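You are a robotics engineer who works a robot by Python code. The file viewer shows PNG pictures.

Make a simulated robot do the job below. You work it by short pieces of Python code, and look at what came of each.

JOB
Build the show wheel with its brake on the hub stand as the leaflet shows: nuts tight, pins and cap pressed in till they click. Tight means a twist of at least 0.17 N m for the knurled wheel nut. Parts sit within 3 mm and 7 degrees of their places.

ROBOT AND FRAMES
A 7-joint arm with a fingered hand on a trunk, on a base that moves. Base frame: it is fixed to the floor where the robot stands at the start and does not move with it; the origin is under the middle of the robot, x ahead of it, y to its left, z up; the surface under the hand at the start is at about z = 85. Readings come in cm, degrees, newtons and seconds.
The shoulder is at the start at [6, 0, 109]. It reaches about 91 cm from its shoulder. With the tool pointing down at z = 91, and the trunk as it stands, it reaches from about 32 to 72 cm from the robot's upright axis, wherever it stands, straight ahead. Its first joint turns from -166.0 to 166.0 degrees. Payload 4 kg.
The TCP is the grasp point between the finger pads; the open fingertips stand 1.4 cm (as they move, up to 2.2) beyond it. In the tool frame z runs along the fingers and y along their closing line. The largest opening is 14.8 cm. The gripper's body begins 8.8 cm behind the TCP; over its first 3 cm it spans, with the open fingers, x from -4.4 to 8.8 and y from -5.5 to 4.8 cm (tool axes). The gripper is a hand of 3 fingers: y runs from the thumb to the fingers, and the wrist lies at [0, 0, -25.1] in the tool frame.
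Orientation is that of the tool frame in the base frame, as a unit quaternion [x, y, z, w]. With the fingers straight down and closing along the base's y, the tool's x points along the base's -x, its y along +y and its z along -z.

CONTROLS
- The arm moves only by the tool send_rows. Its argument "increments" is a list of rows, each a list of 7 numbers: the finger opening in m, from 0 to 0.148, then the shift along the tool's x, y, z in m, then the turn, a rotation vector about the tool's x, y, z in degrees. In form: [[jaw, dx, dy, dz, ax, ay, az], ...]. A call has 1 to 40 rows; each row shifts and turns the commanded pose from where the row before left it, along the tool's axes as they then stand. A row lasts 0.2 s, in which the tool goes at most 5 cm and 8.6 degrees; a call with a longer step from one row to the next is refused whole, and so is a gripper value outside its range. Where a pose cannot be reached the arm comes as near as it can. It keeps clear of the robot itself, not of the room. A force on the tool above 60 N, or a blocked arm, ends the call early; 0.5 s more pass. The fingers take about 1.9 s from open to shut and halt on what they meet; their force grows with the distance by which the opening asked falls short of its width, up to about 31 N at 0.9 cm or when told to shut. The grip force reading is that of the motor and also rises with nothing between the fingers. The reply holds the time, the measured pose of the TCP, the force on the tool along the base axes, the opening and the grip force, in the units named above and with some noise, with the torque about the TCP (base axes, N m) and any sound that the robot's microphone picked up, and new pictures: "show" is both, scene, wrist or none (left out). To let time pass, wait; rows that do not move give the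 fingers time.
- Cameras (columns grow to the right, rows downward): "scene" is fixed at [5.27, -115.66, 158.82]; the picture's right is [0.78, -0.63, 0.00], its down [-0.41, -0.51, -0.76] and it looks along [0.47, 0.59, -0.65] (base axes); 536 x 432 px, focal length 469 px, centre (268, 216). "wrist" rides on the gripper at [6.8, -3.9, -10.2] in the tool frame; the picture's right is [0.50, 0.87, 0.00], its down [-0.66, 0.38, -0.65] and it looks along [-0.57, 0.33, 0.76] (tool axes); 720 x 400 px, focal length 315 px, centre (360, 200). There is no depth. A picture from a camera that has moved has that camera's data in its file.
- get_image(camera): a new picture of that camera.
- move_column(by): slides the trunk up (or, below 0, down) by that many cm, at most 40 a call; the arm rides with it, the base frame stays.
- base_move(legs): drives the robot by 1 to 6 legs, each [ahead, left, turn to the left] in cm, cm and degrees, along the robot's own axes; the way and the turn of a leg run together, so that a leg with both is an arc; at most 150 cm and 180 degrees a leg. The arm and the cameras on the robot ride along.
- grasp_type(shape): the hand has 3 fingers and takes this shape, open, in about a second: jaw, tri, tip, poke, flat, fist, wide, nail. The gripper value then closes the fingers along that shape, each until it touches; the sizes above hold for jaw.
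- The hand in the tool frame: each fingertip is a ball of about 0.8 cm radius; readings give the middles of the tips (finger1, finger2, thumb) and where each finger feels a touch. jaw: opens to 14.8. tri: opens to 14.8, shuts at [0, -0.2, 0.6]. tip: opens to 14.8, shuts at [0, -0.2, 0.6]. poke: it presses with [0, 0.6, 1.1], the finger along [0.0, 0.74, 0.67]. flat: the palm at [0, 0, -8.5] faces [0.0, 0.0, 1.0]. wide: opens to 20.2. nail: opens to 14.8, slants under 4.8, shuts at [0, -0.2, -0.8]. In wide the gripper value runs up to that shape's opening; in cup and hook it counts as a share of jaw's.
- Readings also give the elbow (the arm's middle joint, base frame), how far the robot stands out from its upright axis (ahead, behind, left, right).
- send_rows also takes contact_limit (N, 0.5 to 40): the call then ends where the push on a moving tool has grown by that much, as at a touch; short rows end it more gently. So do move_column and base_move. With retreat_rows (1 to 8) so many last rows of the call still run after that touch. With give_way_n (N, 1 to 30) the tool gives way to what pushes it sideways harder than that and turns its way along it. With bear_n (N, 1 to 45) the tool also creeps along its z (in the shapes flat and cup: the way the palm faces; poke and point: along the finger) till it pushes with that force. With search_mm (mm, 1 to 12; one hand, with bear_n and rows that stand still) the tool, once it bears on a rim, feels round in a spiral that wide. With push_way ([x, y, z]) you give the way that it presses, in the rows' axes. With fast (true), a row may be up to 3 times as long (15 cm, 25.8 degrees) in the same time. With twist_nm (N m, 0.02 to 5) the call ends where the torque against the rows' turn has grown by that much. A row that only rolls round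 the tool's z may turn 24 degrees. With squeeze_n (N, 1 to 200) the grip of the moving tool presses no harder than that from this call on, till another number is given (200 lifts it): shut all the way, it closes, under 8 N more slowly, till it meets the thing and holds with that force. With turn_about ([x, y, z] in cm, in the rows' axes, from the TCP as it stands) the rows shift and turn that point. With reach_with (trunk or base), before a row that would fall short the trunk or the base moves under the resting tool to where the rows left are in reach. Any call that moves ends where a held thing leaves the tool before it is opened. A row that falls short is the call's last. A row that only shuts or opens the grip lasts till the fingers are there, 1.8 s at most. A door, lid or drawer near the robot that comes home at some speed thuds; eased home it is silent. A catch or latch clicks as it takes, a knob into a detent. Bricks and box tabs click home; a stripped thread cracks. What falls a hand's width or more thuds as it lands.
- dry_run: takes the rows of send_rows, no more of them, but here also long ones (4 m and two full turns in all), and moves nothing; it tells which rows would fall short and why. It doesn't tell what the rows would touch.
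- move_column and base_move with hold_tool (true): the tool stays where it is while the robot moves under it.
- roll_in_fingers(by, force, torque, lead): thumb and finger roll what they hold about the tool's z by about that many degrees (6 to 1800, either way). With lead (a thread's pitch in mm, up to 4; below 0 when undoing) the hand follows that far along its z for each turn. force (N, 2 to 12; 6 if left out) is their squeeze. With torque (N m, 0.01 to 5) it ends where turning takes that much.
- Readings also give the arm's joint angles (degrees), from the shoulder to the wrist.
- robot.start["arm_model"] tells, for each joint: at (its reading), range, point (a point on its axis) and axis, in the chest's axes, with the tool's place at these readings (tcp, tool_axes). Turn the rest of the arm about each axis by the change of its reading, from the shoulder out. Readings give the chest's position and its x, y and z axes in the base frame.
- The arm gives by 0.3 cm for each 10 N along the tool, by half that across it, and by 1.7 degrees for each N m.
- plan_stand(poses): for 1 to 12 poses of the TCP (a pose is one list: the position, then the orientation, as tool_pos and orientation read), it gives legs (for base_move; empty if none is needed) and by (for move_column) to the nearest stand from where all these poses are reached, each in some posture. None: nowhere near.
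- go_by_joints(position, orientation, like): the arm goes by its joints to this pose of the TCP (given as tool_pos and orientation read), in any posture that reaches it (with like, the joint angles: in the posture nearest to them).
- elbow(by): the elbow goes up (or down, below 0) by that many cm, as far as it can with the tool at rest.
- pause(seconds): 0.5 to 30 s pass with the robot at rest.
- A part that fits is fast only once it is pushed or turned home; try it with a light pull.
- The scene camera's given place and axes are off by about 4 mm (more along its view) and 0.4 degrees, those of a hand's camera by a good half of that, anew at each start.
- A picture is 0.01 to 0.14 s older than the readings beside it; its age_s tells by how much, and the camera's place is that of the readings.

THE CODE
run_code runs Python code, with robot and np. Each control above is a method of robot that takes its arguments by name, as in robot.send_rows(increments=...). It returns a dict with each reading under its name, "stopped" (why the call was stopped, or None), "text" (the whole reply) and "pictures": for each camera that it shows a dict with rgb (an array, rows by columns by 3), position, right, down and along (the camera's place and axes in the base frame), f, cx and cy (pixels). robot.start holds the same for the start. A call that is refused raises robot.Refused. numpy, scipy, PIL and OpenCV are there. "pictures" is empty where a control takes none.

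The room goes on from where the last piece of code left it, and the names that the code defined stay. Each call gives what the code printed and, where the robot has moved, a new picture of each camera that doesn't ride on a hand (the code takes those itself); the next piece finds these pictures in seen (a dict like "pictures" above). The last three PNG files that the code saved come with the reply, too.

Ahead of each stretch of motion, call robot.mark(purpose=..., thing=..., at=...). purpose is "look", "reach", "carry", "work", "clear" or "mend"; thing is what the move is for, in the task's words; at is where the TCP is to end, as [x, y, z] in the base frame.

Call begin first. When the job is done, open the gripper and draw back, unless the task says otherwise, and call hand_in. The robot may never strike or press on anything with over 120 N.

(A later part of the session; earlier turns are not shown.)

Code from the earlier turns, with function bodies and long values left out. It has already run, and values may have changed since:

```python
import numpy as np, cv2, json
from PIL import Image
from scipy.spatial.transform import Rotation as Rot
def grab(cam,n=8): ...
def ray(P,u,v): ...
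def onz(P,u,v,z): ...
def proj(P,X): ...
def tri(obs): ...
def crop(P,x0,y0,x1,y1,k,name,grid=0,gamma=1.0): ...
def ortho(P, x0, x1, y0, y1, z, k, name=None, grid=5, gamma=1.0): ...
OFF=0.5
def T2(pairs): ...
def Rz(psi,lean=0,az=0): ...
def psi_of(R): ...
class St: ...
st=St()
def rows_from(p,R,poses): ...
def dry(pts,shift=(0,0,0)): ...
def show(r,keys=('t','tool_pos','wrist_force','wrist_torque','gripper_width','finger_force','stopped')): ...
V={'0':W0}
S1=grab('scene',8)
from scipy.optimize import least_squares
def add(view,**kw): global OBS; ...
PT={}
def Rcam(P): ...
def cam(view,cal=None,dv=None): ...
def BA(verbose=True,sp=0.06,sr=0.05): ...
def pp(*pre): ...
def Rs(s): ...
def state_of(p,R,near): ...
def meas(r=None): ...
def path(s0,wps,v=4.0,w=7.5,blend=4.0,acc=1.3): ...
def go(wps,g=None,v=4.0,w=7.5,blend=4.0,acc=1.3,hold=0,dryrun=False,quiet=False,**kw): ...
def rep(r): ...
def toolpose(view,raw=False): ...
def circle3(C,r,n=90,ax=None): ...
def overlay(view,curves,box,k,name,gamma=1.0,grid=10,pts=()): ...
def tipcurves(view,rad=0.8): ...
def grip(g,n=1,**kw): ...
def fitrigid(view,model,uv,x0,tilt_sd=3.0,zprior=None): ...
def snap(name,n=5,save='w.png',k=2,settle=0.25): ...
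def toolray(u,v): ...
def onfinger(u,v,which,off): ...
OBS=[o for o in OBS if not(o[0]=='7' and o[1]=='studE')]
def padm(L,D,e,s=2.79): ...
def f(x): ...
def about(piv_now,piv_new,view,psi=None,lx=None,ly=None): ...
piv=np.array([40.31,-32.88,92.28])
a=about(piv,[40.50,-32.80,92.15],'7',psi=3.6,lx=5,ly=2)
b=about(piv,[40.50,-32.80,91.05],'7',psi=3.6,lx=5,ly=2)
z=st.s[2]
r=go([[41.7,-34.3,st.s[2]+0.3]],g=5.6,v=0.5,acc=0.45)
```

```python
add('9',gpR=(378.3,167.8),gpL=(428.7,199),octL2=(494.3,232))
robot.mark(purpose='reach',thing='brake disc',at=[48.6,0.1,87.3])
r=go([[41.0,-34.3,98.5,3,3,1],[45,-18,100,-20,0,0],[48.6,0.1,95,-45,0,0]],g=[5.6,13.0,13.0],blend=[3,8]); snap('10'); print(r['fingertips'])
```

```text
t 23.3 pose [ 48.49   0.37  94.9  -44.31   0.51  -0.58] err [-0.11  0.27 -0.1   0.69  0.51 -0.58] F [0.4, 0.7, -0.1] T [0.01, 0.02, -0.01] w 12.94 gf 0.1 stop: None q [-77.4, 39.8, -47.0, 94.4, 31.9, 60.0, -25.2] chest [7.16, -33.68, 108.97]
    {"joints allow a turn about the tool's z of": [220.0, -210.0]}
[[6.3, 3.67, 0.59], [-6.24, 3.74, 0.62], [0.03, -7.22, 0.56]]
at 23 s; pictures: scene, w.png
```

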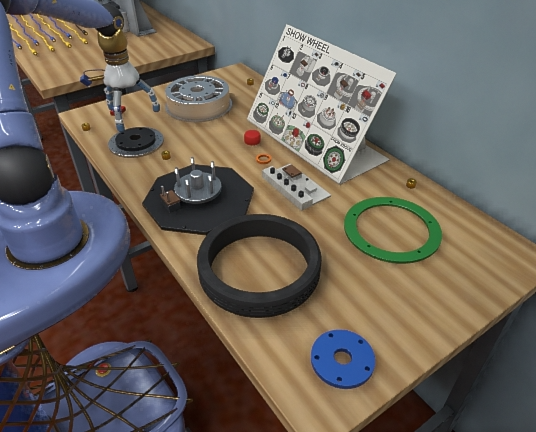

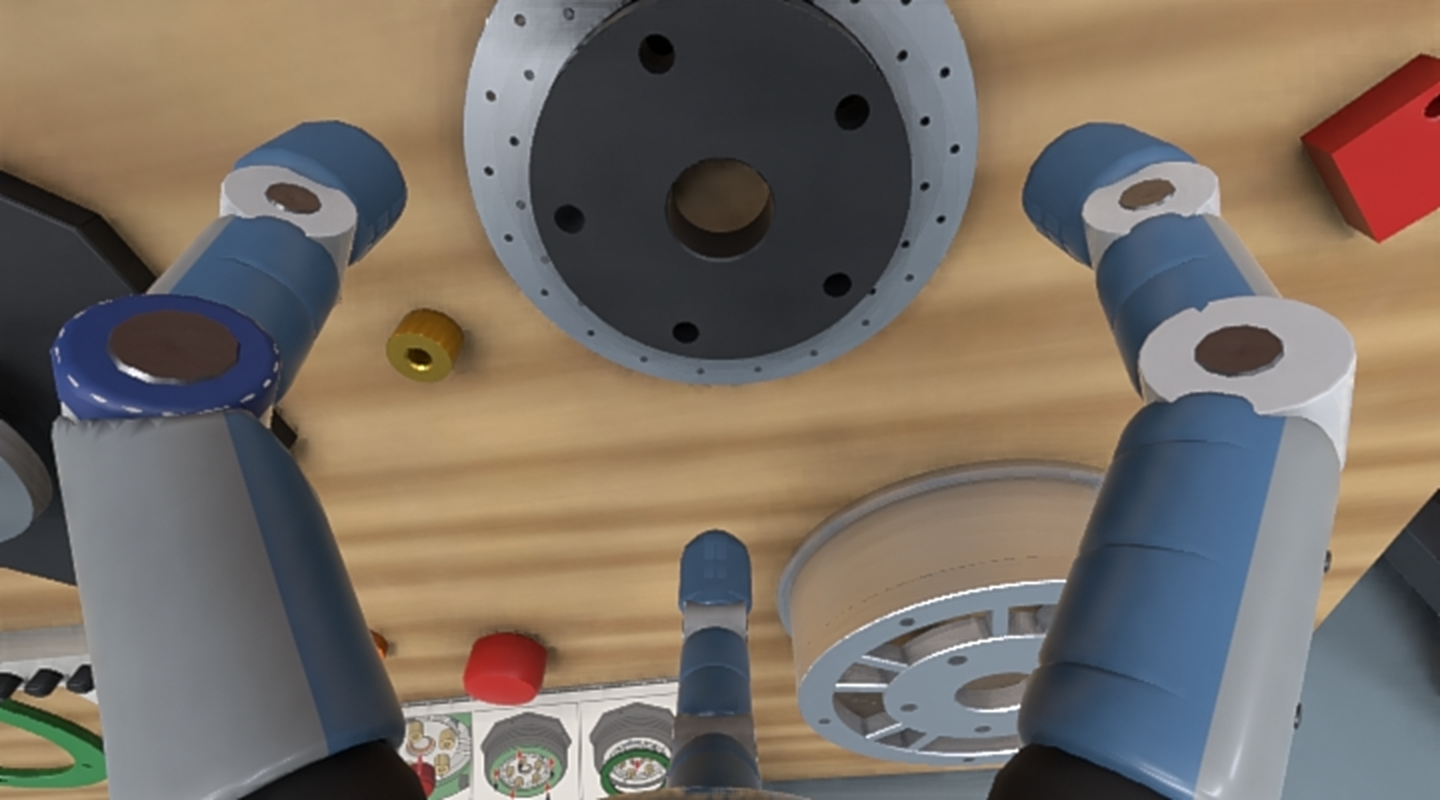

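```python
from scipy.ndimage import map_coordinates, gaussian_filter
def resync(view,w=1.0):
    p,R=toolpose(view); m=state_of(p,R,st.s[3]); print('resync',m-st.s); st.s=st.s+w*(m-st.s)
def edges(view,C,r,n=72,win=4,ax=None,pol=0,ch=None,arc=None,minc=6):
    """edge points (continuous px) near the projected 3-D circle"""
    P=cam(view); im=P['f32'] if ch is None else P['f32']@np.array(ch,float)[:,None]
    t=np.linspace(0,360,n,endpoint=False) if arc is None else np.concatenate([np.linspace(a,b,max(3,int(n*(b-a)/360))) for a,b in arc])
    Rr=Rot.identity() if ax is None else ax
    e=Rr.apply(np.stack([np.cos(np.radians(t)),np.sin(np.radians(t)),0*t],1)); tg=Rr.apply(np.stack([-np.sin(np.radians(t)),np.cos(np.radians(t)),0*t],1))
    uv=proj(P,C+r*e); T=proj(P,C+r*e+0.01*tg)-uv; T/=np.linalg.norm(T,axis=1)[:,None]; N=np.stack([T[:,1],-T[:,0]],1)
    N*=np.sign(((proj(P,C+(r+.01)*e)-uv)*N).sum(1))[:,None]
    s=np.arange(-win,win+.01,0.25); out=[]
    for a,nn in zip(uv,N):
        q=a+s[:,None]*nn-OFF
        if q.min()<1 or q[:,0].max()>im.shape[1]-2 or q[:,1].max()>im.shape[0]-2: continue
        pr=np.stack([map_coordinates(im[...,c],[q[:,1],q[:,0]],order=3,prefilter=False) for c in range(im.shape[2])],1)
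        d=np.gradient(pr,0.25,axis=0); g=np.linalg.norm(d,axis=1)/np.sqrt(d.shape[1]) if pol==0 else pol*d.mean(1)
        i=np.argmax(g)
        if g[i]<minc or i in(0,len(s)-1): continue
        den=g[i-1]-2*g[i]+g[i+1]; out.append(a+nn*(s[i]+0.25*0.5*(g[i-1]-g[i+1])/den))
    return np.array(out)
def fitcirc(view,C,r,fix_r=False,it=2,quiet=False,**kw):
    """horizontal circle at height C[2]"""
    C=np.array(C,float); P=cam(view)
    for k in range(it):
        E=edges(view,C,r,**kw); X=np.array([onz(P,u,v,C[2])[:2] for u,v in E])
        s=least_squares(lambda x:np.linalg.norm(X-x[:2],axis=1)-(r if fix_r else x[2]),[C[0],C[1],r],loss='cauchy',f_scale=0.03)
        C[:2]=s.x[:2]; r=r if fix_r else s.x[2]
    if not quiet: print('circ',C,'r %.3f'%r,'n',len(E),'mad %.3f'%np.median(np.abs(s.fun)))
    return C,r
def pent(P5):
    P5=np.array(P5); c=P5.mean(0); a=np.arctan2(P5[:,1]-c[1],P5[:,0]-c[0]); return c,np.linalg.norm((P5-c)[:,:2],axis=1).mean(),np.degrees(np.angle(np.exp(5j*a).sum()))/5
P=cam('10'); H=[]
for k in ('dh1','dh2','dh3','dh4','dh5'):
    C,r_=fitcirc('10',PT[k],0.5,win=5,pol=1,minc=3,n=40,it=3); H.append(C); add('10',**{k:proj(P,C)-OFF})
add('10',rh1=(478.5,330),rp2=(453.5,310.7)); OBS=[o for o in OBS if o[1]!='rp2' and not(o[0]=='10' and o[1]=='rh1')]
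BA(); pp('dh'); c,rr,a=pent([PT['dh%d'%i] for i in range(1,6)]); print(c,rr,a); print('studs',pent([PT['stud'+k] for k in 'ABCDE']))
Ch,rh=fitcirc('10',c,5.7,pol=1,arc=[(-110,80)]); Cb,rb=fitcirc('10',c,1.6,arc=[(-110,80)],pol=1,minc=3); Co,ro=fitcirc('10',[c[0],c[1],85.7],7.8,arc=[(-110,80)])
overlay('10',[circle3(Ch,rh),circle3(Cb,rb),circle3(Co,ro)]+[circle3(PT['dh%d'%i],.52) for i in range(1,6)],(220,0,500,200),5,'c1.png',gamma=0.7)
resync('10')
```

```text
circ [47.653 -4.014 87.25 ] r 0.450 n 40 mad 0.004
circ [44.059 -0.094 87.226] r 0.455 n 40 mad 0.003
circ [46.681  4.549 87.215] r 0.454 n 40 mad 0.003
circ [51.809  3.488 87.384] r 0.444 n 40 mad 0.004
circ [52.587 -1.83  87.133] r 0.448 n 40 mad 0.003
w [ 0.16  -0.126 -0.117 -0.278  0.105  0.019] sd [0.105 0.149 0.164 0.091 0.085 0.082]
s [-0.069  0.3   -0.085 -0.143 -0.031  0.06 ]
0 29 rms 0.22 [ 0.03 -0.    0.04  0.   -0.04  0.01] []
1 41 rms 0.25 [-0.03  0.01  0.04  0.01  0.02  0.01] []
10 5 rms 0.07 [-0.   -0.02  0.02 -0.01 -0.   -0.  ] []
2 18 rms 0.13 [-0.05  0.05 -0.03  0.01  0.01  0.  ] []
3 17 rms 0.13 [ 0.07 -0.02 -0.01 -0.01 -0.01 -0.01] []
4 10 rms 0.15 [-0.02  0.03  0.04  0.   -0.    0.02] []
6b 14 rms 0.17 [ 0.07  0.02 -0.04  0.    0.   -0.02] []
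7 9 rms 0.20 [-0.1  -0.05 -0.03  0.    0.02  0.  ] []
9 3 rms 0.10 [ 0.02 -0.02 -0.01 -0.01 -0.   -0.01] []
S 46 rms 0.27 0 []
dh1 [47.76 -4.14 87.06] | dh2 [44.11 -0.17 87.1 ] | dh3 [46.75  4.5  87.1 ] | dh4 [52.02  3.44 87.1 ] | dh5 [52.69 -1.91 87.03] | 
[48.666  0.345 87.078] 4.586109806251829 -29.35728667818867
studs (array([ 49.039, -33.299,  94.277]), np.float64(4.6034837161116275), np.float64(-3.4137686492088823))
circ [48.642  0.357 87.078] r 5.637 n 38 mad 0.004
circ [48.55   0.338 87.078] r 1.628 n 38 mad 0.017
circ [48.757  0.332 85.7  ] r 7.890 n 38 mad 0.006
resync [-0.245  0.149 -0.162  0.62   0.598 -0.55 ]
at 23 s; pictures: c1.png
```

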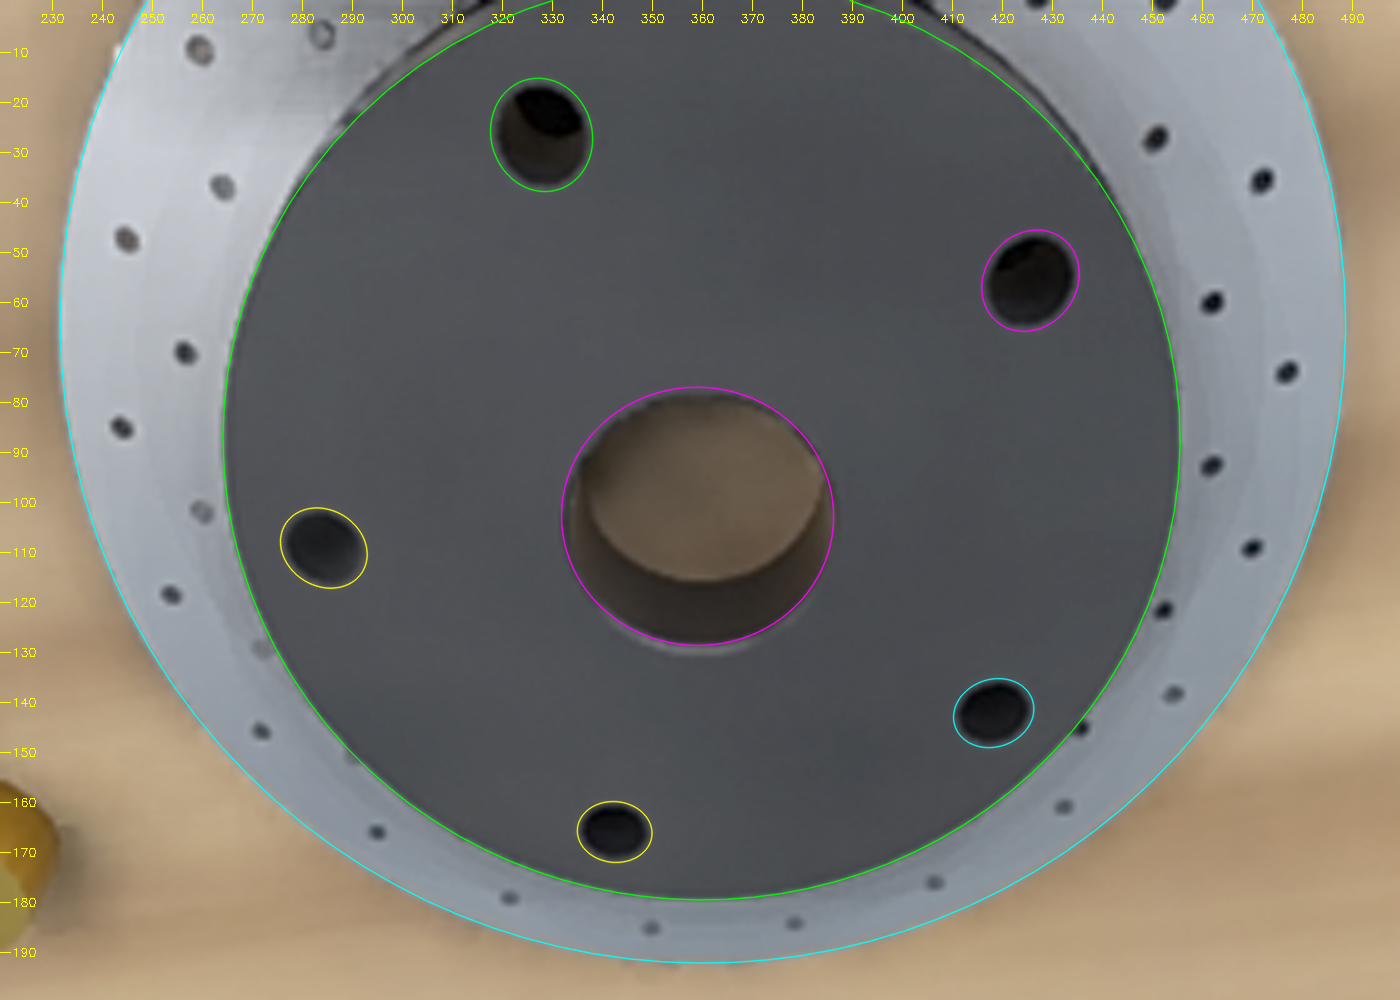

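```python
def go(wps,g=None,v=4.0,w=7.5,blend=4.0,acc=1.3,hold=0,dryrun=False,quiet=False,**kw):
    S,seg=path(st.s,wps,v,w,blend,acc); s0=st.s.copy()
    gs=[(st.g if g is None else (g[i] if hasattr(g,'__len__') else g)) for i in seg]
    poses=[(s[:3],Rs(s),x) for s,x in zip(S,gs)]; poses+=[poses[-1]]*hold
    rows=rows_from(st.s[:3],Rs(st.s),poses)
    if dryrun: print(len(rows),robot.dry_run(increments=rows[:40])['text']); return
    assert len(rows)<=40,len(rows)
    r=robot.send_rows(increments=rows,**kw); st.last=r; st.g=gs[-1]; st.s=S[-1].copy()
    if r['stopped']:
        import re
        m=re.search(r'row (\d+)',r['stopped']); i=min(int(m.group(1))-1,len(S)-1) if m else len(S)-1
        A=np.vstack([s0,S])[max(0,i-1):i+2]; D=np.concatenate([np.linspace(A[j],A[j+1],40) for j in range(len(A)-1)])
        me=toolpose(robot.get_image(camera='wrist')['pictures']['wrist'])[0]
        st.s=D[np.argmin(np.linalg.norm(D[:,:3]-me,axis=1))].copy(); st.g=gs[i]
    elif 'bear_n' in kw or 'give_way_n' in kw:
        st.s[:3]=toolpose(robot.get_image(camera='wrist')['pictures']['wrist'])[0]
    st.log.append((st.s.copy(),r))
    if not quiet: rep(r)
    return r
def rep(r):
    m=meas(r); print('t',r['t'],'cmd',np.round(st.s,2),'err',np.round(m-st.s,2),'F',r.get('mean force',r['wrist_force']),'T',r['wrist_torque'],'w',r['gripper_width'],'gf',r['finger_force'],'q',r['joint angles'],'chest',r['chest position'])
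    known=set(robot.start)|{'text','mean force',"joints allow a turn about the tool's z of"}
    ex={k:r[k] for k in r if k not in known and not k.startswith('stopped')}
    if r['stopped']: print('   STOP',r['stopped'])
    if ex: print('   ',ex)
    L=[l for l in r['text'].split('\n') if l.split(':')[0] not in known and l.split(':')[0] not in ex and l.strip() and not l.startswith('stopped')]
    if L: print('   ',L)
def grip(g,n=1,**kw):
    r=robot.send_rows(increments=[[g/100,0,0,0,0,0,0]]*n,**kw); st.last=r; st.g=g
    if r['stopped'] or 'bear_n' in kw: st.s[:3]=toolpose(robot.get_image(camera='wrist')['pictures']['wrist'])[0]
    rep(r); print('   tips',r['fingertips'],'r',np.round([np.hypot(t[0],t[1]) for t in r['fingertips']],2)); return r
go([[48.66,0.35,88.3,-45,0,0]],g=12.5)
r=go([[48.66,0.35,87.0]],v=0.25,acc=0.25,contact_limit=2.5); snap('11'); print(toolpose('11')[0])
```

```text
t 24.5 cmd [ 48.66   0.35  88.3  -45.     0.     0.  ] err [-0.07  0.07  0.05  0.33 -0.27  0.24] F [-0.4, -0.5, 3.4] T [0.2, 0.05, 0.01] w 12.22 gf 0.1 q [-73.7, 45.7, -42.4, 96.4, 37.7, 53.2, -29.3] chest [7.16, -33.69, 108.98]
    {'touch': [[6.53, 4.02, 1.45], None, None]}
t 25.5 cmd [ 48.66   0.35  88.08 -45.     0.     0.  ] err [ 0.07  0.01  0.21  0.33 -0.34  0.39] F [-1.0, 1.6, 2.7] T [0.23, 0.09, 0.05] w 12.58 gf 0.0 q [-73.4, 45.6, -42.1, 96.4, 37.7, 53.1, -29.5] chest [7.15, -33.69, 108.96]
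   STOP stopped in row 3: the force on the tool changed by as much as was asked; the commanded pose now lies on the row's line, as far along as the tool got
    {'touch': [[6.45, 4.04, 1.33], None, None]}
[48.709  0.294 88.212]
at 26 s; pictures: scene, w.png
```

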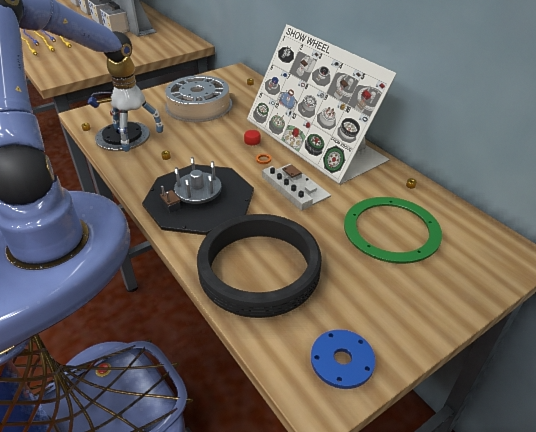

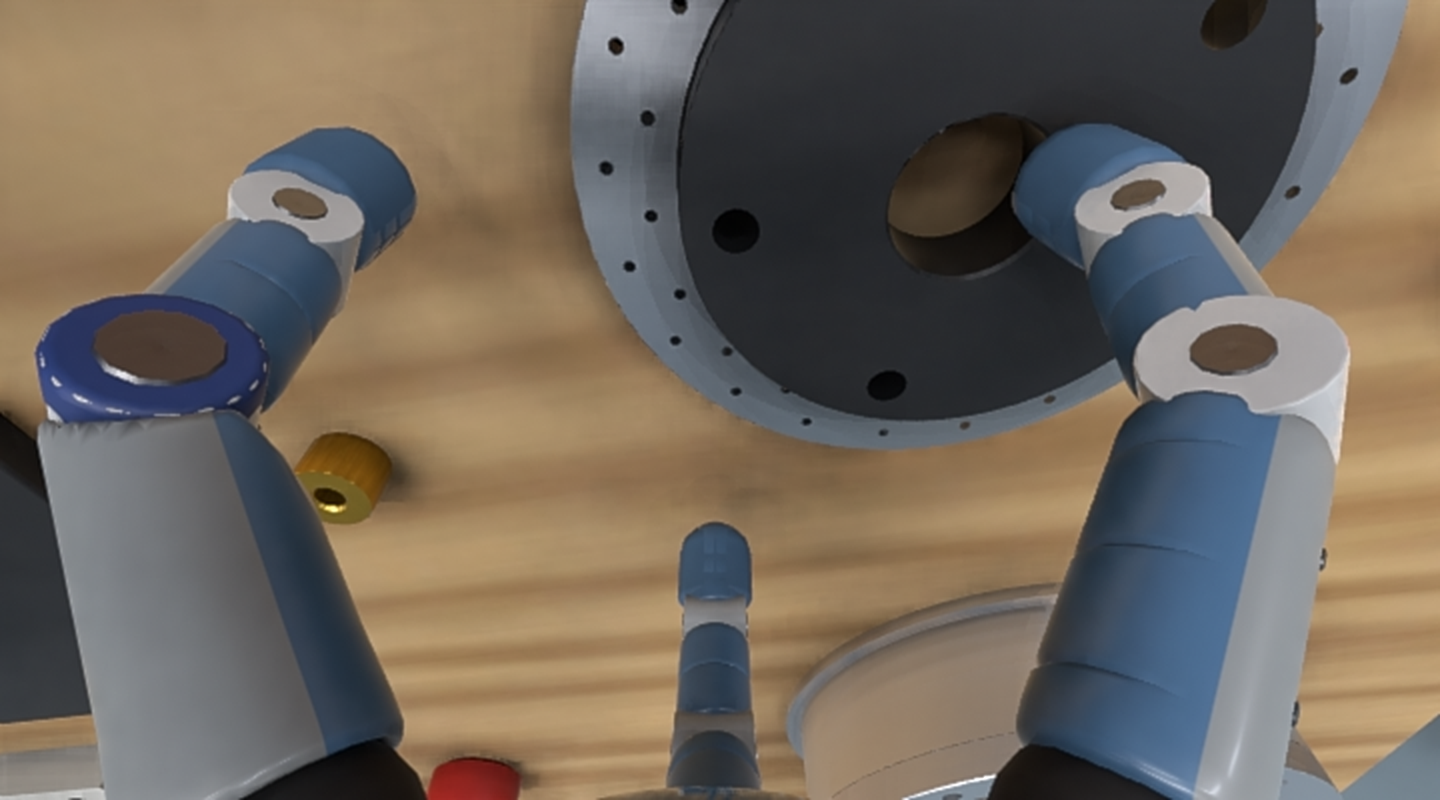

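```python
S2=grab('scene',8)
a=crop(S1,60,70,260,190,6,None); b=crop(S2,60,70,260,190,6,None); Image.fromarray(np.vstack([a,b])).save('c1.png')
snap('11b',save=None); print(np.abs(V['11b']['f32']-V['11']['f32']).mean())
P=cam('11b')
for uv in [(367.5,115),(443,192.5),(616,8)]: print(onz(P,uv[0]+.5,uv[1]+.5,87.05))
print('bore',onz(P,484,97,87.05),'nut',onz(P,165.5,249.5,87.2),onz(cam('10'),210,178.5,87.2))
for s_,r_ in st.log[-3:]: print(r_['text']); print()
```

```text
2.5134976
[46.461  1.423 87.05 ]
[51.172  3.932 87.05 ]
[44.963  9.886 87.05 ]
bore [46.859  5.804 87.05 ] nut [ 51.11  -10.997  87.2  ] [ 51.276 -11.383  87.2  ]
t: 23.3
tool_pos: [48.49, 0.37, 94.9]
orientation: [0.377, 0.926, -0.003, 0.006]
wrist_force: [0.4, 0.7, -0.1]
wrist_torque: [0.01, 0.02, -0.01]
gripper_width: 12.94
finger_force: 0.1
shape: jaw
fingertips: [[6.3, 3.67, 0.59], [-6.24, 3.74, 0.62], [0.03, -7.22, 0.56]]
joint angles: [-77.4, 39.8, -47.0, 94.4, 31.9, 60.0, -25.2]
elbow: [21.23, -11.48, 133.36]
joints allow a turn about the tool's z of: [220.0, -210.0]
trunk travel left (down, up): [-52.5, 6.5]
robot x, y, heading: [7.11, -33.83, -0.3]
stands out: [49.7, 32.2, 42.8, 32.1]
chest position: [7.16, -33.68, 108.97]
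chest axes: [[1.0, -0.0054, 0.0], [0.0054, 1.0, -0.0002], [0.0, 0.0002, 1.0]]

t: 24.5
tool_pos: [48.59, 0.42, 88.35]
orientation: [0.38, 0.925, 0.001, -0.003]
wrist_force: [-0.4, -0.5, 3.4]
wrist_torque: [0.2, 0.05, 0.01]
gripper_width: 12.22
finger_force: 0.1
shape: jaw
fingertips: [[6.13, 3.57, 0.66], [-6.09, 3.56, 0.56], [0.0, -7.16, 0.59]]
touch: [[6.53, 4.02, 1.45], -, -]
joint angles: [-73.7, 45.7, -42.4, 96.4, 37.7, 53.2, -29.3]
elbow: [23.05, -9.88, 130.7]
joints allow a turn about the tool's z of: [220.0, -210.0]
trunk travel left (down, up): [-52.5, 6.5]
robot x, y, heading: [7.11, -33.83, -0.3]
stands out: [49.7, 32.2, 42.8, 32.1]
chest position: [7.16, -33.69, 108.98]
chest axes: [[1.0, -0.0054, 0.0001], [0.0054, 1.0, -0.0001], [-0.0001, 0.0001, 1.0]]

t: 25.5
tool_pos: [48.73, 0.36, 88.29]
orientation: [0.38, 0.925, 0.002, -0.004]
wrist_force: [-1.0, 1.6, 2.7]
wrist_torque: [0.23, 0.09, 0.05]
gripper_width: 12.58
finger_force: 0.0
shape: jaw
fingertips: [[6.13, 3.57, 0.66], [-6.09, 3.56, 0.56], [0.0, -7.16, 0.59]]
touch: [[6.45, 4.04, 1.33], -, -]
joint angles: [-73.4, 45.6, -42.1, 96.4, 37.7, 53.1, -29.5]
elbow: [23.29, -9.52, 130.5]
joints allow a turn about the tool's z of: [220.0, -210.0]
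trunk travel left (down, up): [-52.5, 6.5]
robot x, y, heading: [7.11, -33.83, -0.3]
stands out: [49.7, 32.2, 42.8, 32.1]
chest position: [7.15, -33.69, 108.96]
chest axes: [[1.0, -0.0054, 0.0001], [0.0054, 1.0, -0.0001], [-0.0001, 0.0001, 1.0]]
stopped in row 3: the force on the tool changed by as much as was asked; the commanded pose now lies on the row's line, as far along as the tool got
at 26 s; pictures: c1.png
```

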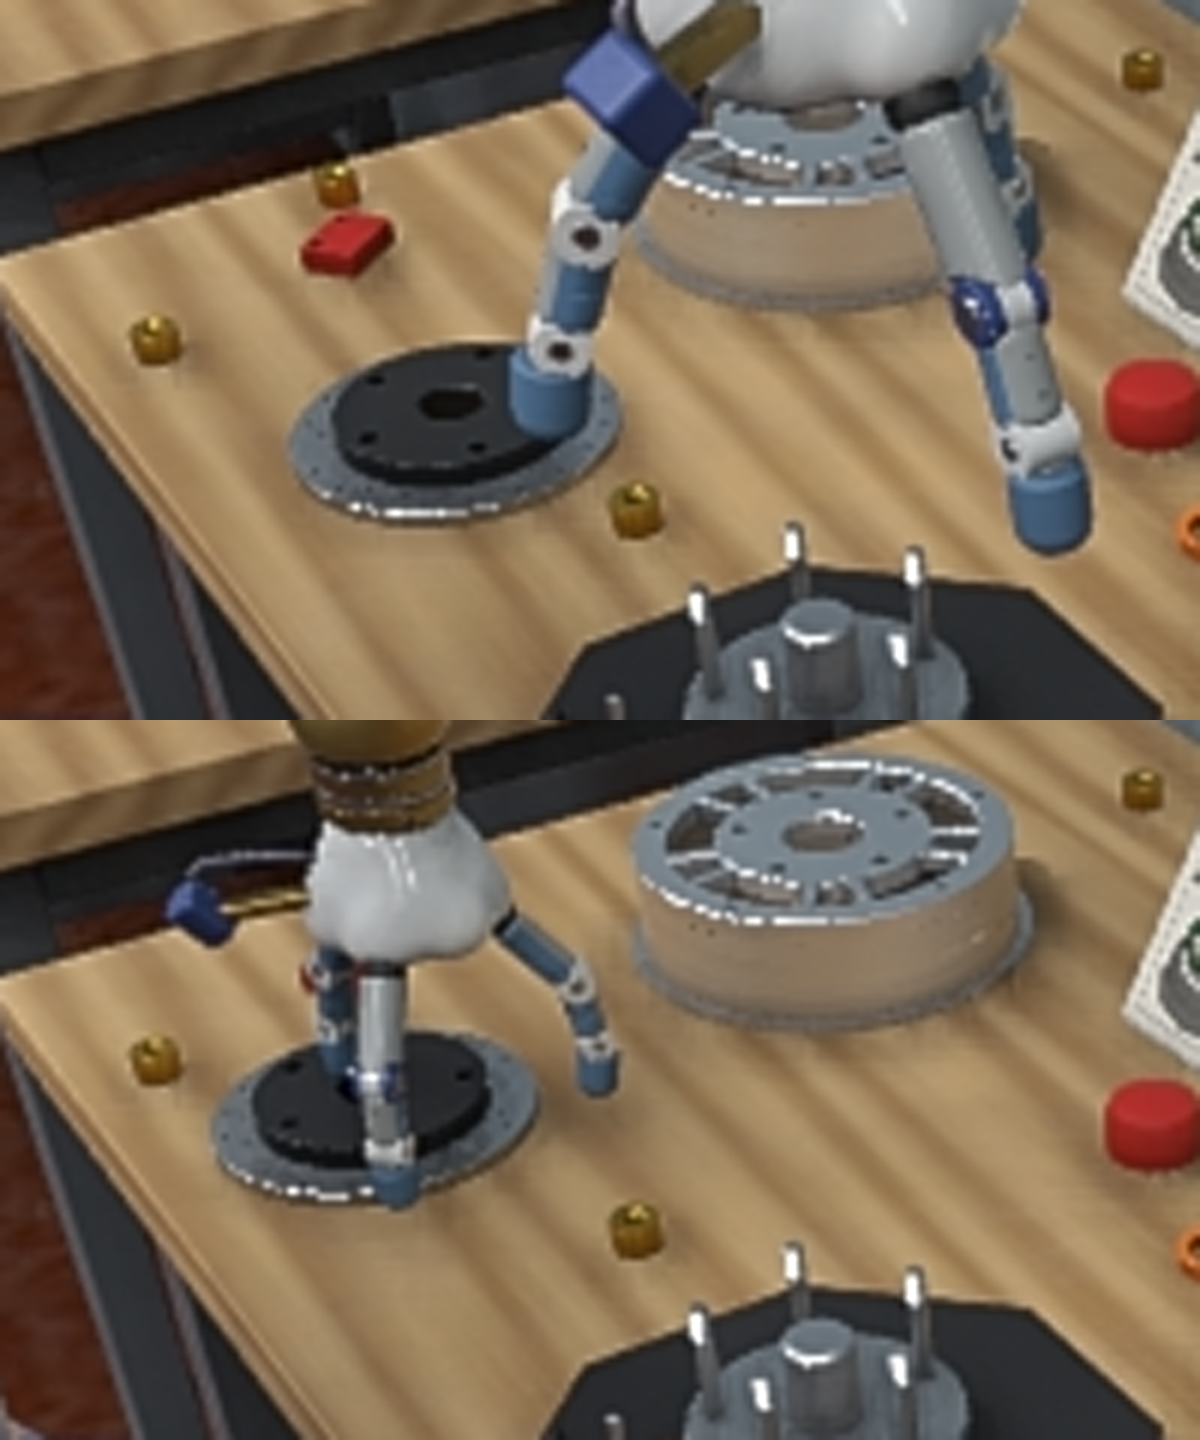

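```python
robot.mark(purpose='mend',thing='brake disc',at=[46.9,5.85,87.3])
r=go([[48.66,0.35,90.3],[46.9,5.85,90.3]],blend=1.5,v=2.5); snap('12'); print(r['fingertips'])
```

```text
t 26.7 cmd [ 46.9    5.85  90.3  -45.     0.     0.  ] err [-0.02 -0.04  0.06  0.23 -0.4  -0.08] F [0.2, 0.0, -0.2] T [-0.01, 0.0, -0.01] w 12.51 gf 0.0 q [-77.1, 47.2, -42.0, 88.2, 35.3, 58.7, -20.2] chest [7.17, -33.67, 108.97]
[[6.11, 3.5, 0.59], [-6.09, 3.56, 0.56], [0.0, -7.16, 0.59]]
at 27 s; pictures: scene, w.png
```

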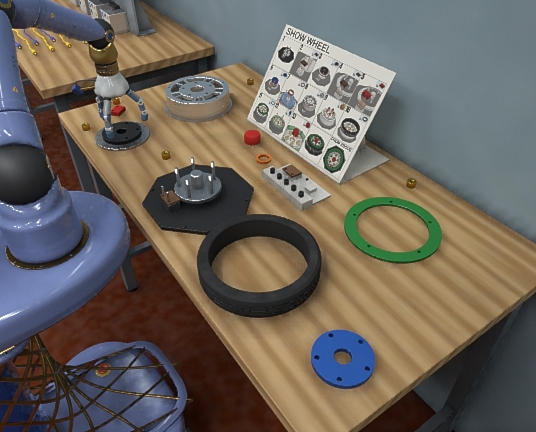

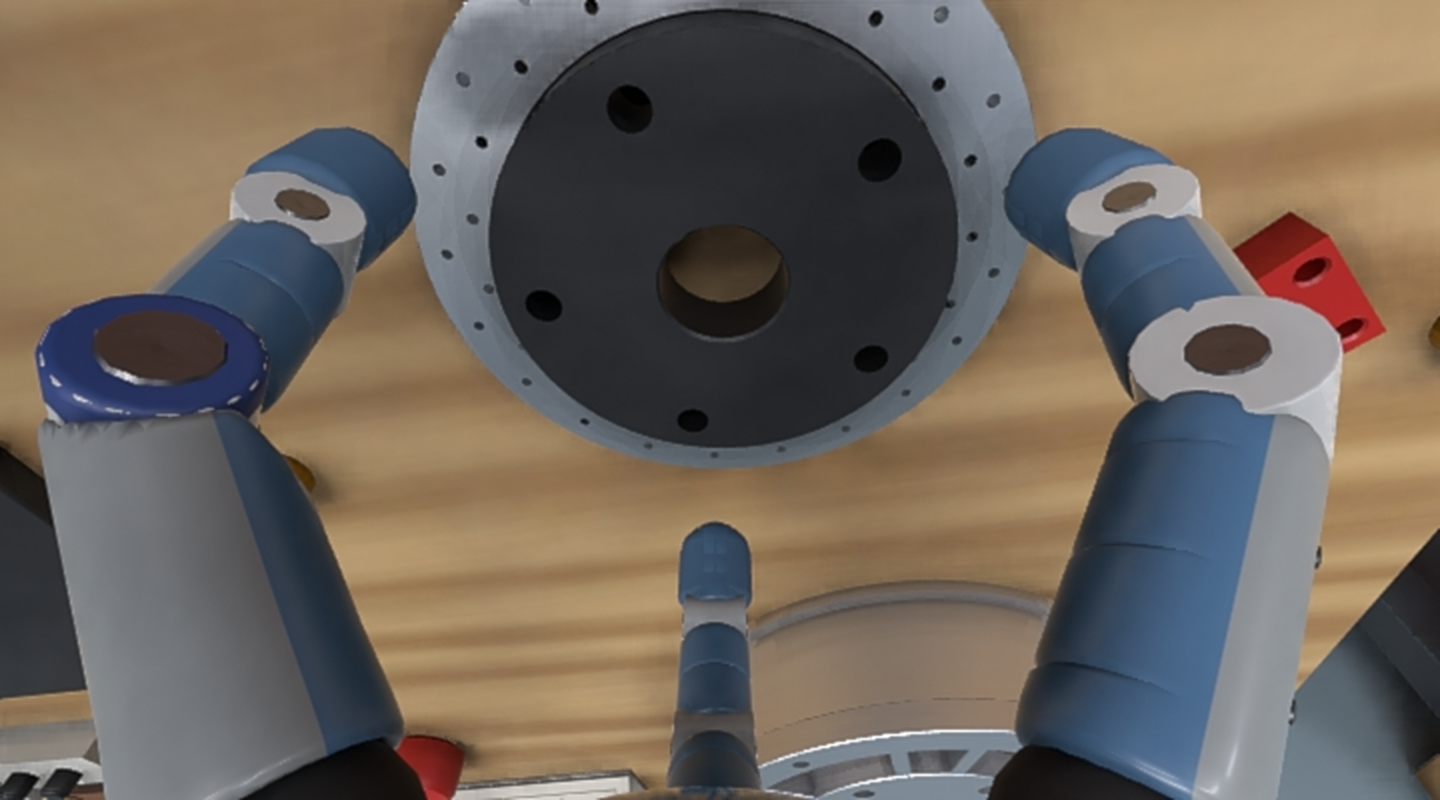

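```python
def holes5(view,uvs,z,rh=0.45,pcd=4.6,**kw):
    P=cam(view); out=[]
    for u,v in uvs:
        C,r_=fitcirc(view,onz(P,u,v,z),rh,win=4,pol=1,minc=2,n=40,it=3,quiet=True,**kw); out.append(proj(P,C)-OFF)
    return out
def pentm(r): return np.array([[r*np.cos(np.radians(72*i)),r*np.sin(np.radians(72*i)),0] for i in range(5)])
uv=holes5('12',[(435.5,179),(440,80),(315,54),(271.5,152.5),(346,210)],87.05)
dc,dR=fitrigid('12',pentm(4.6),uv,[46.9,5.85,87.05,45],tilt_sd=0.3)
p,R=toolpose('12'); print(p,psi_of(R)); off=st.s[:3]-p; print(off)
robot.mark(purpose='reach',thing='brake disc',at=[46.9,5.85,87.3])
x,y=dc[:2]+off[:2]*0.5
r=go([[x,y,87.9]],v=1.2,acc=0.8,contact_limit=3)
if not r['stopped']: r=go([[x,y,87.0]],v=0.2,acc=0.2,contact_limit=2.5)
snap('13'); print(toolpose('13')[0],r['fingertips'])
```

```text
fit [47.056  5.879 86.873 46.229  0.001 -0.004] res px [-0.  0. -0.  0.  0. -0.  0.  0.  0. -0.] sd [0.016 0.009 0.031 0.126 0.234 0.234]
[46.847  5.641 90.317] -44.786822615598844
[ 0.053  0.209 -0.017]
t 28.1 cmd [ 47.08   5.98  87.9  -45.     0.     0.  ] err [-0.17 -0.25  0.16  0.23 -0.32  0.13] F [-0.5, -0.2, 0.7] T [0.01, -0.01, 0.0] w 12.51 gf 0.1 q [-77.0, 49.7, -41.7, 89.0, 37.9, 56.4, -22.0] chest [7.3, -33.59, 109.02]
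t 29.3 cmd [ 47.08   5.98  87.   -45.     0.     0.  ] err [-0.03 -0.1   0.27  0.23 -0.26 -0.02] F [0.0, 0.0, 2.0] T [-0.06, -0.09, -0.01] w 12.5 gf 0.0 q [-76.7, 50.4, -41.1, 89.0, 38.3, 55.5, -22.1] chest [7.28, -33.59, 109.02]
    {'touch': [None, [-6.39, 3.81, 1.44], None]}
[46.837  5.68  87.35 ] [[6.11, 3.5, 0.59], [-6.09, 3.56, 0.56], [0.0, -7.16, 0.59]]
at 29 s; pictures: scene, w.png
```

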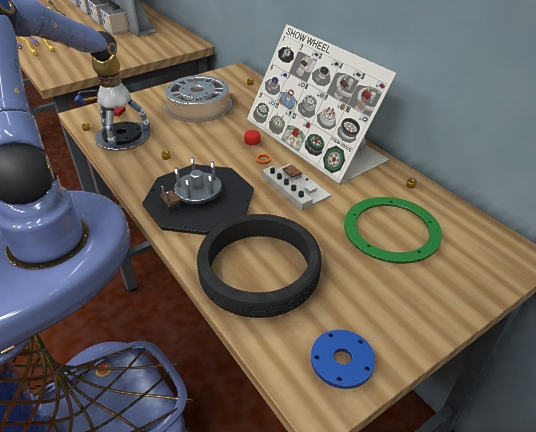

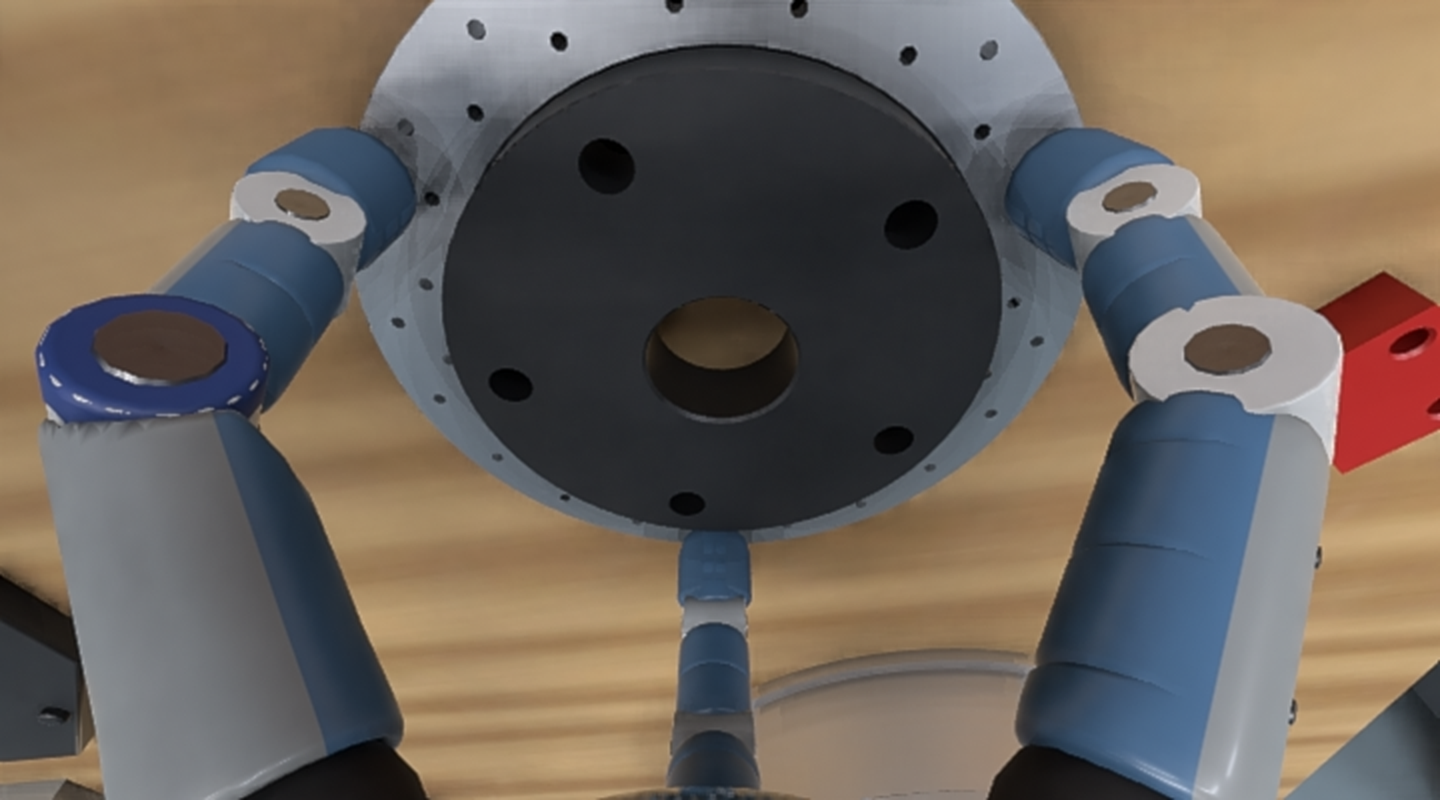

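```python
uv=holes5('13',[(446.5,220),(455.5,112),(303.5,83),(255,192),(343.5,251.5)],87.0,rh=0.46)
dc,dR=fitrigid('13',pentm(4.6),uv,[46.9,5.85,87.05,45],tilt_sd=2)
p,R=toolpose('13'); print('disc in tool',R.inv().apply(dc-p))
r=grip(0,n=2,squeeze_n=22); snap('14')
```

```text
fit [47.038  5.876 87.064 46.19  -0.014 -0.107] res px [-0.  0.  0. -0. -0.  0.  0.  0. -0. -0.] sd [0.015 0.008 0.022 0.121 0.26  0.259]
disc in tool [-0.005  0.281  0.286]
t 31.0 cmd [ 47.08   5.98  87.   -45.     0.     0.  ] err [-0.   -0.07  0.3   0.23 -0.26 -0.02] F [0.44, 0.47, 1.44] T [0.01, -0.05, 0.02] w 10.73 gf 22.3 q [-76.7, 50.4, -41.1, 89.0, 38.3, 55.5, -22.1] chest [7.29, -33.59, 109.02]
    {'touch': [[5.12, 2.93, 0.78], [-5.01, 2.91, 0.73], [-0.03, -5.62, 0.63]]}
   tips [[5.52, 3.12, 0.57], [-5.33, 3.07, 0.66], [0.04, -6.12, 0.63]] r [6.34 6.15 6.12]
at 31 s; pictures: scene, w.png
```

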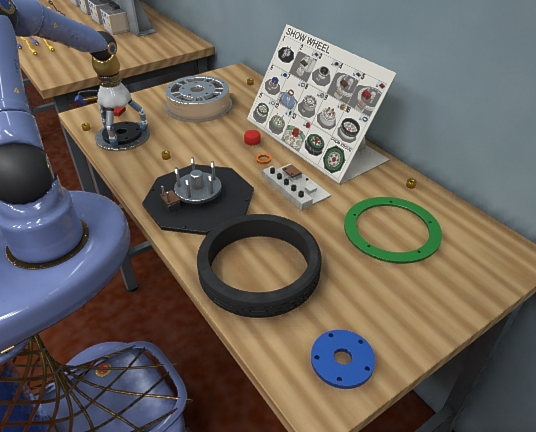

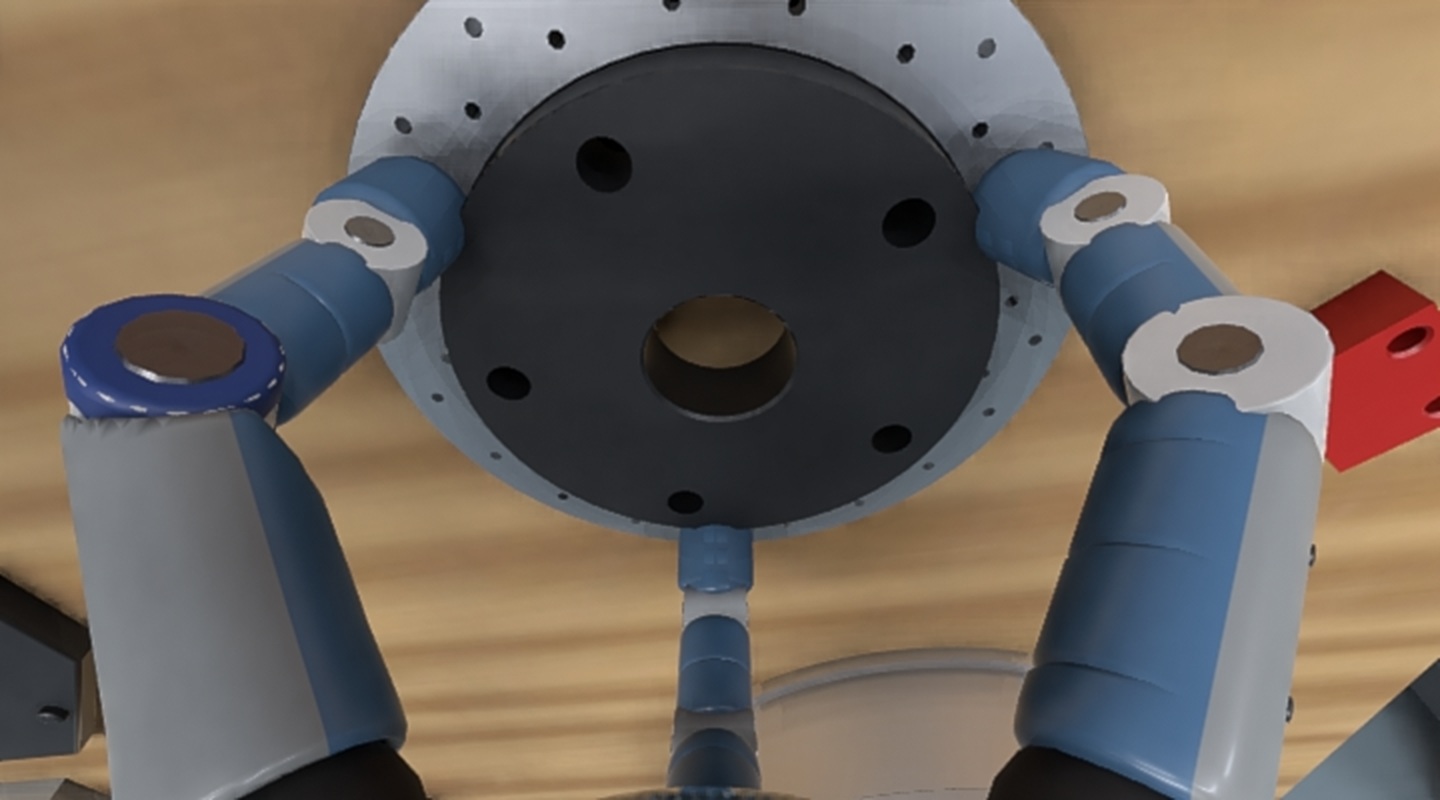

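```python
robot.mark(purpose='carry',thing='brake disc',at=[48.95,-33.5,91.4])
r=go([[47.08,5.98,92],[47.6,-7,99,-38],[48.9,-31,99,-22.6],[48.95,-33.5,97.4,-22.6]],blend=[2.5,7,1.5],v=3.5,acc=1.0); snap('15')
```

```text
t 34.6 cmd [ 48.95 -33.5   97.4  -22.6    0.     0.  ] err [ 0.04 -0.08 -0.04  0.   -0.07  0.25] F [0.0, -0.7, -6.6] T [0.02, -0.02, 0.03] w 10.58 gf 21.7 q [-51.4, 16.6, -57.6, 122.5, 18.7, 50.0, -85.0] chest [7.32, -33.6, 109.01]
    {'touch': [[5.01, 2.96, 0.6], [-4.96, 2.91, 0.55], [-0.11, -5.59, 0.53]]}
at 35 s; pictures: scene, w.png
```

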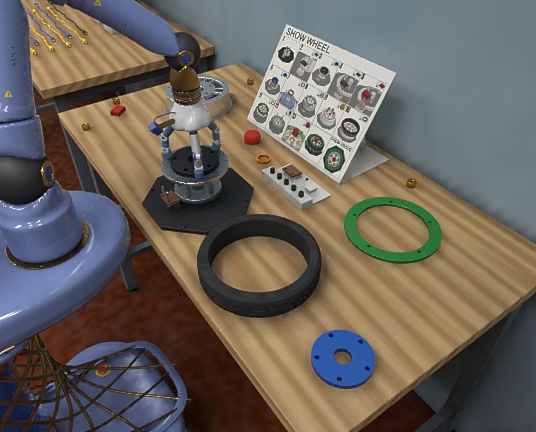

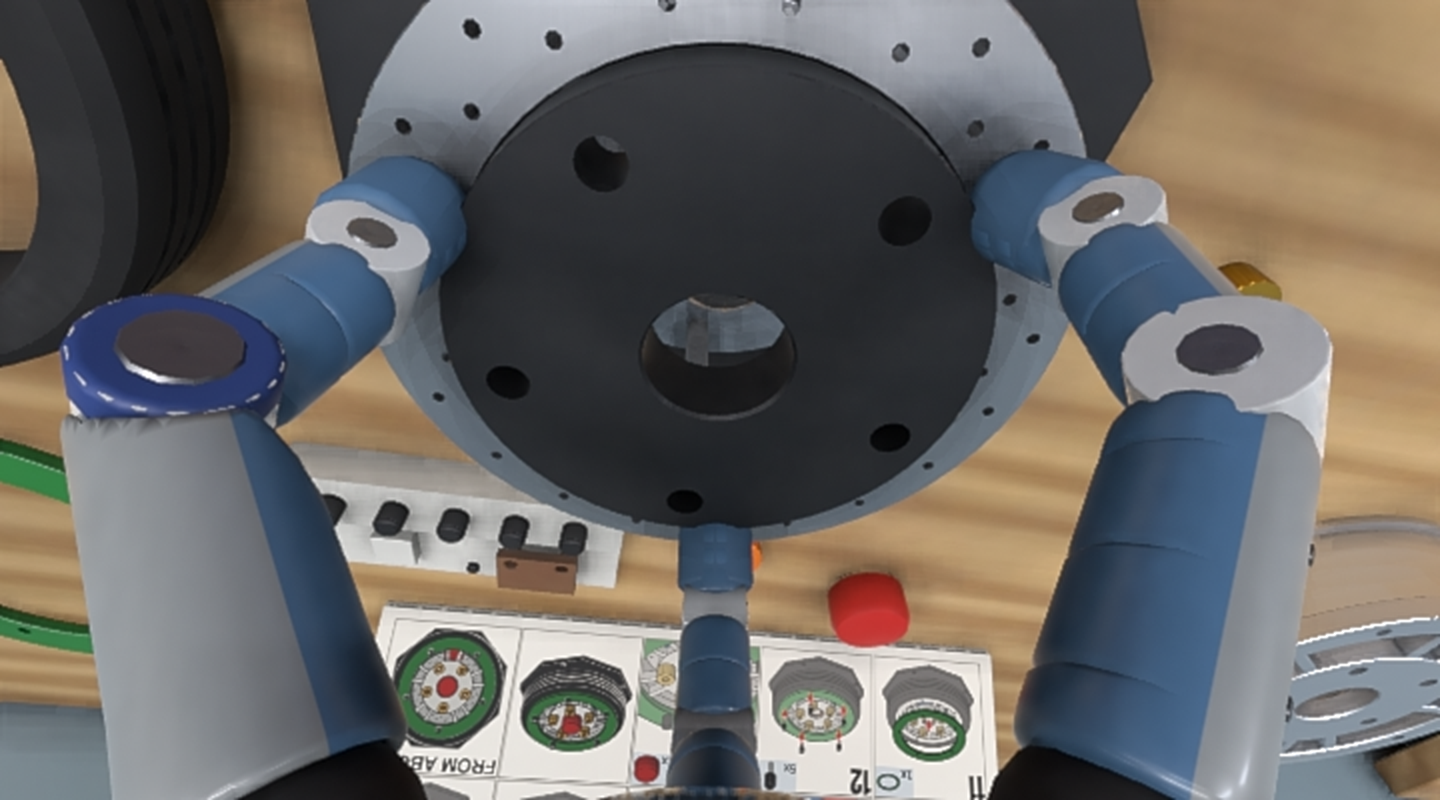

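```python
crop(V['15'],310,135,410,215,10,'c1.png',grid=10,gamma=0.8); crop(V['15'],160,235,330,310,8,'c2.png',grid=10); crop(V['15'],540,0,620,90,8,'c3.png',grid=10)
P=cam('15')
for k in ('octL2','tdot','p2h1','p2h2','tr4','pin1','pin2','pin3','pin4','pin5','p2c','p2d','gr2','rp1','rh1'): print(k,proj(P,PT[k])-OFF)
uv=holes5('15',[(445,219),(452.5,110.5),(300.5,82),(253.5,191),(342.5,250.5)],97.1,rh=0.46)
dc,dR=fitrigid('15',pentm(4.6),uv,[49,-33.3,97.1,68],tilt_sd=3)
print(toolpose('15')[0])
```

```text
octL2 [575.765  37.193]
tdot [235.95  282.747]
p2h1 [256.668 279.955]
p2h2 [281.174 282.289]
tr4 [305.65  292.997]
pin1 [161.514 258.375]
pin2 [194.259 261.518]
pin3 [226.107 264.804]
pin4 [256.88 268.51]
pin5 [286.695 271.776]
p2c [292.017 293.735]
p2d [252.731 289.805]
gr2 [ 95.186 314.476]
rp1 [763.915 327.375]
rh1 [678.484 333.447]
fit [ 48.976 -33.59   97.297  68.531   0.677  -0.498] res px [ 0.  -0.  -0.   0.1 -0.  -0.1  0.   0.1 -0.  -0. ] sd [0.015 0.008 0.022 0.123 0.271 0.258]
[ 48.865 -33.762  97.66 ]
at 35 s; pictures: c1.png, c2.png, c3.png
```

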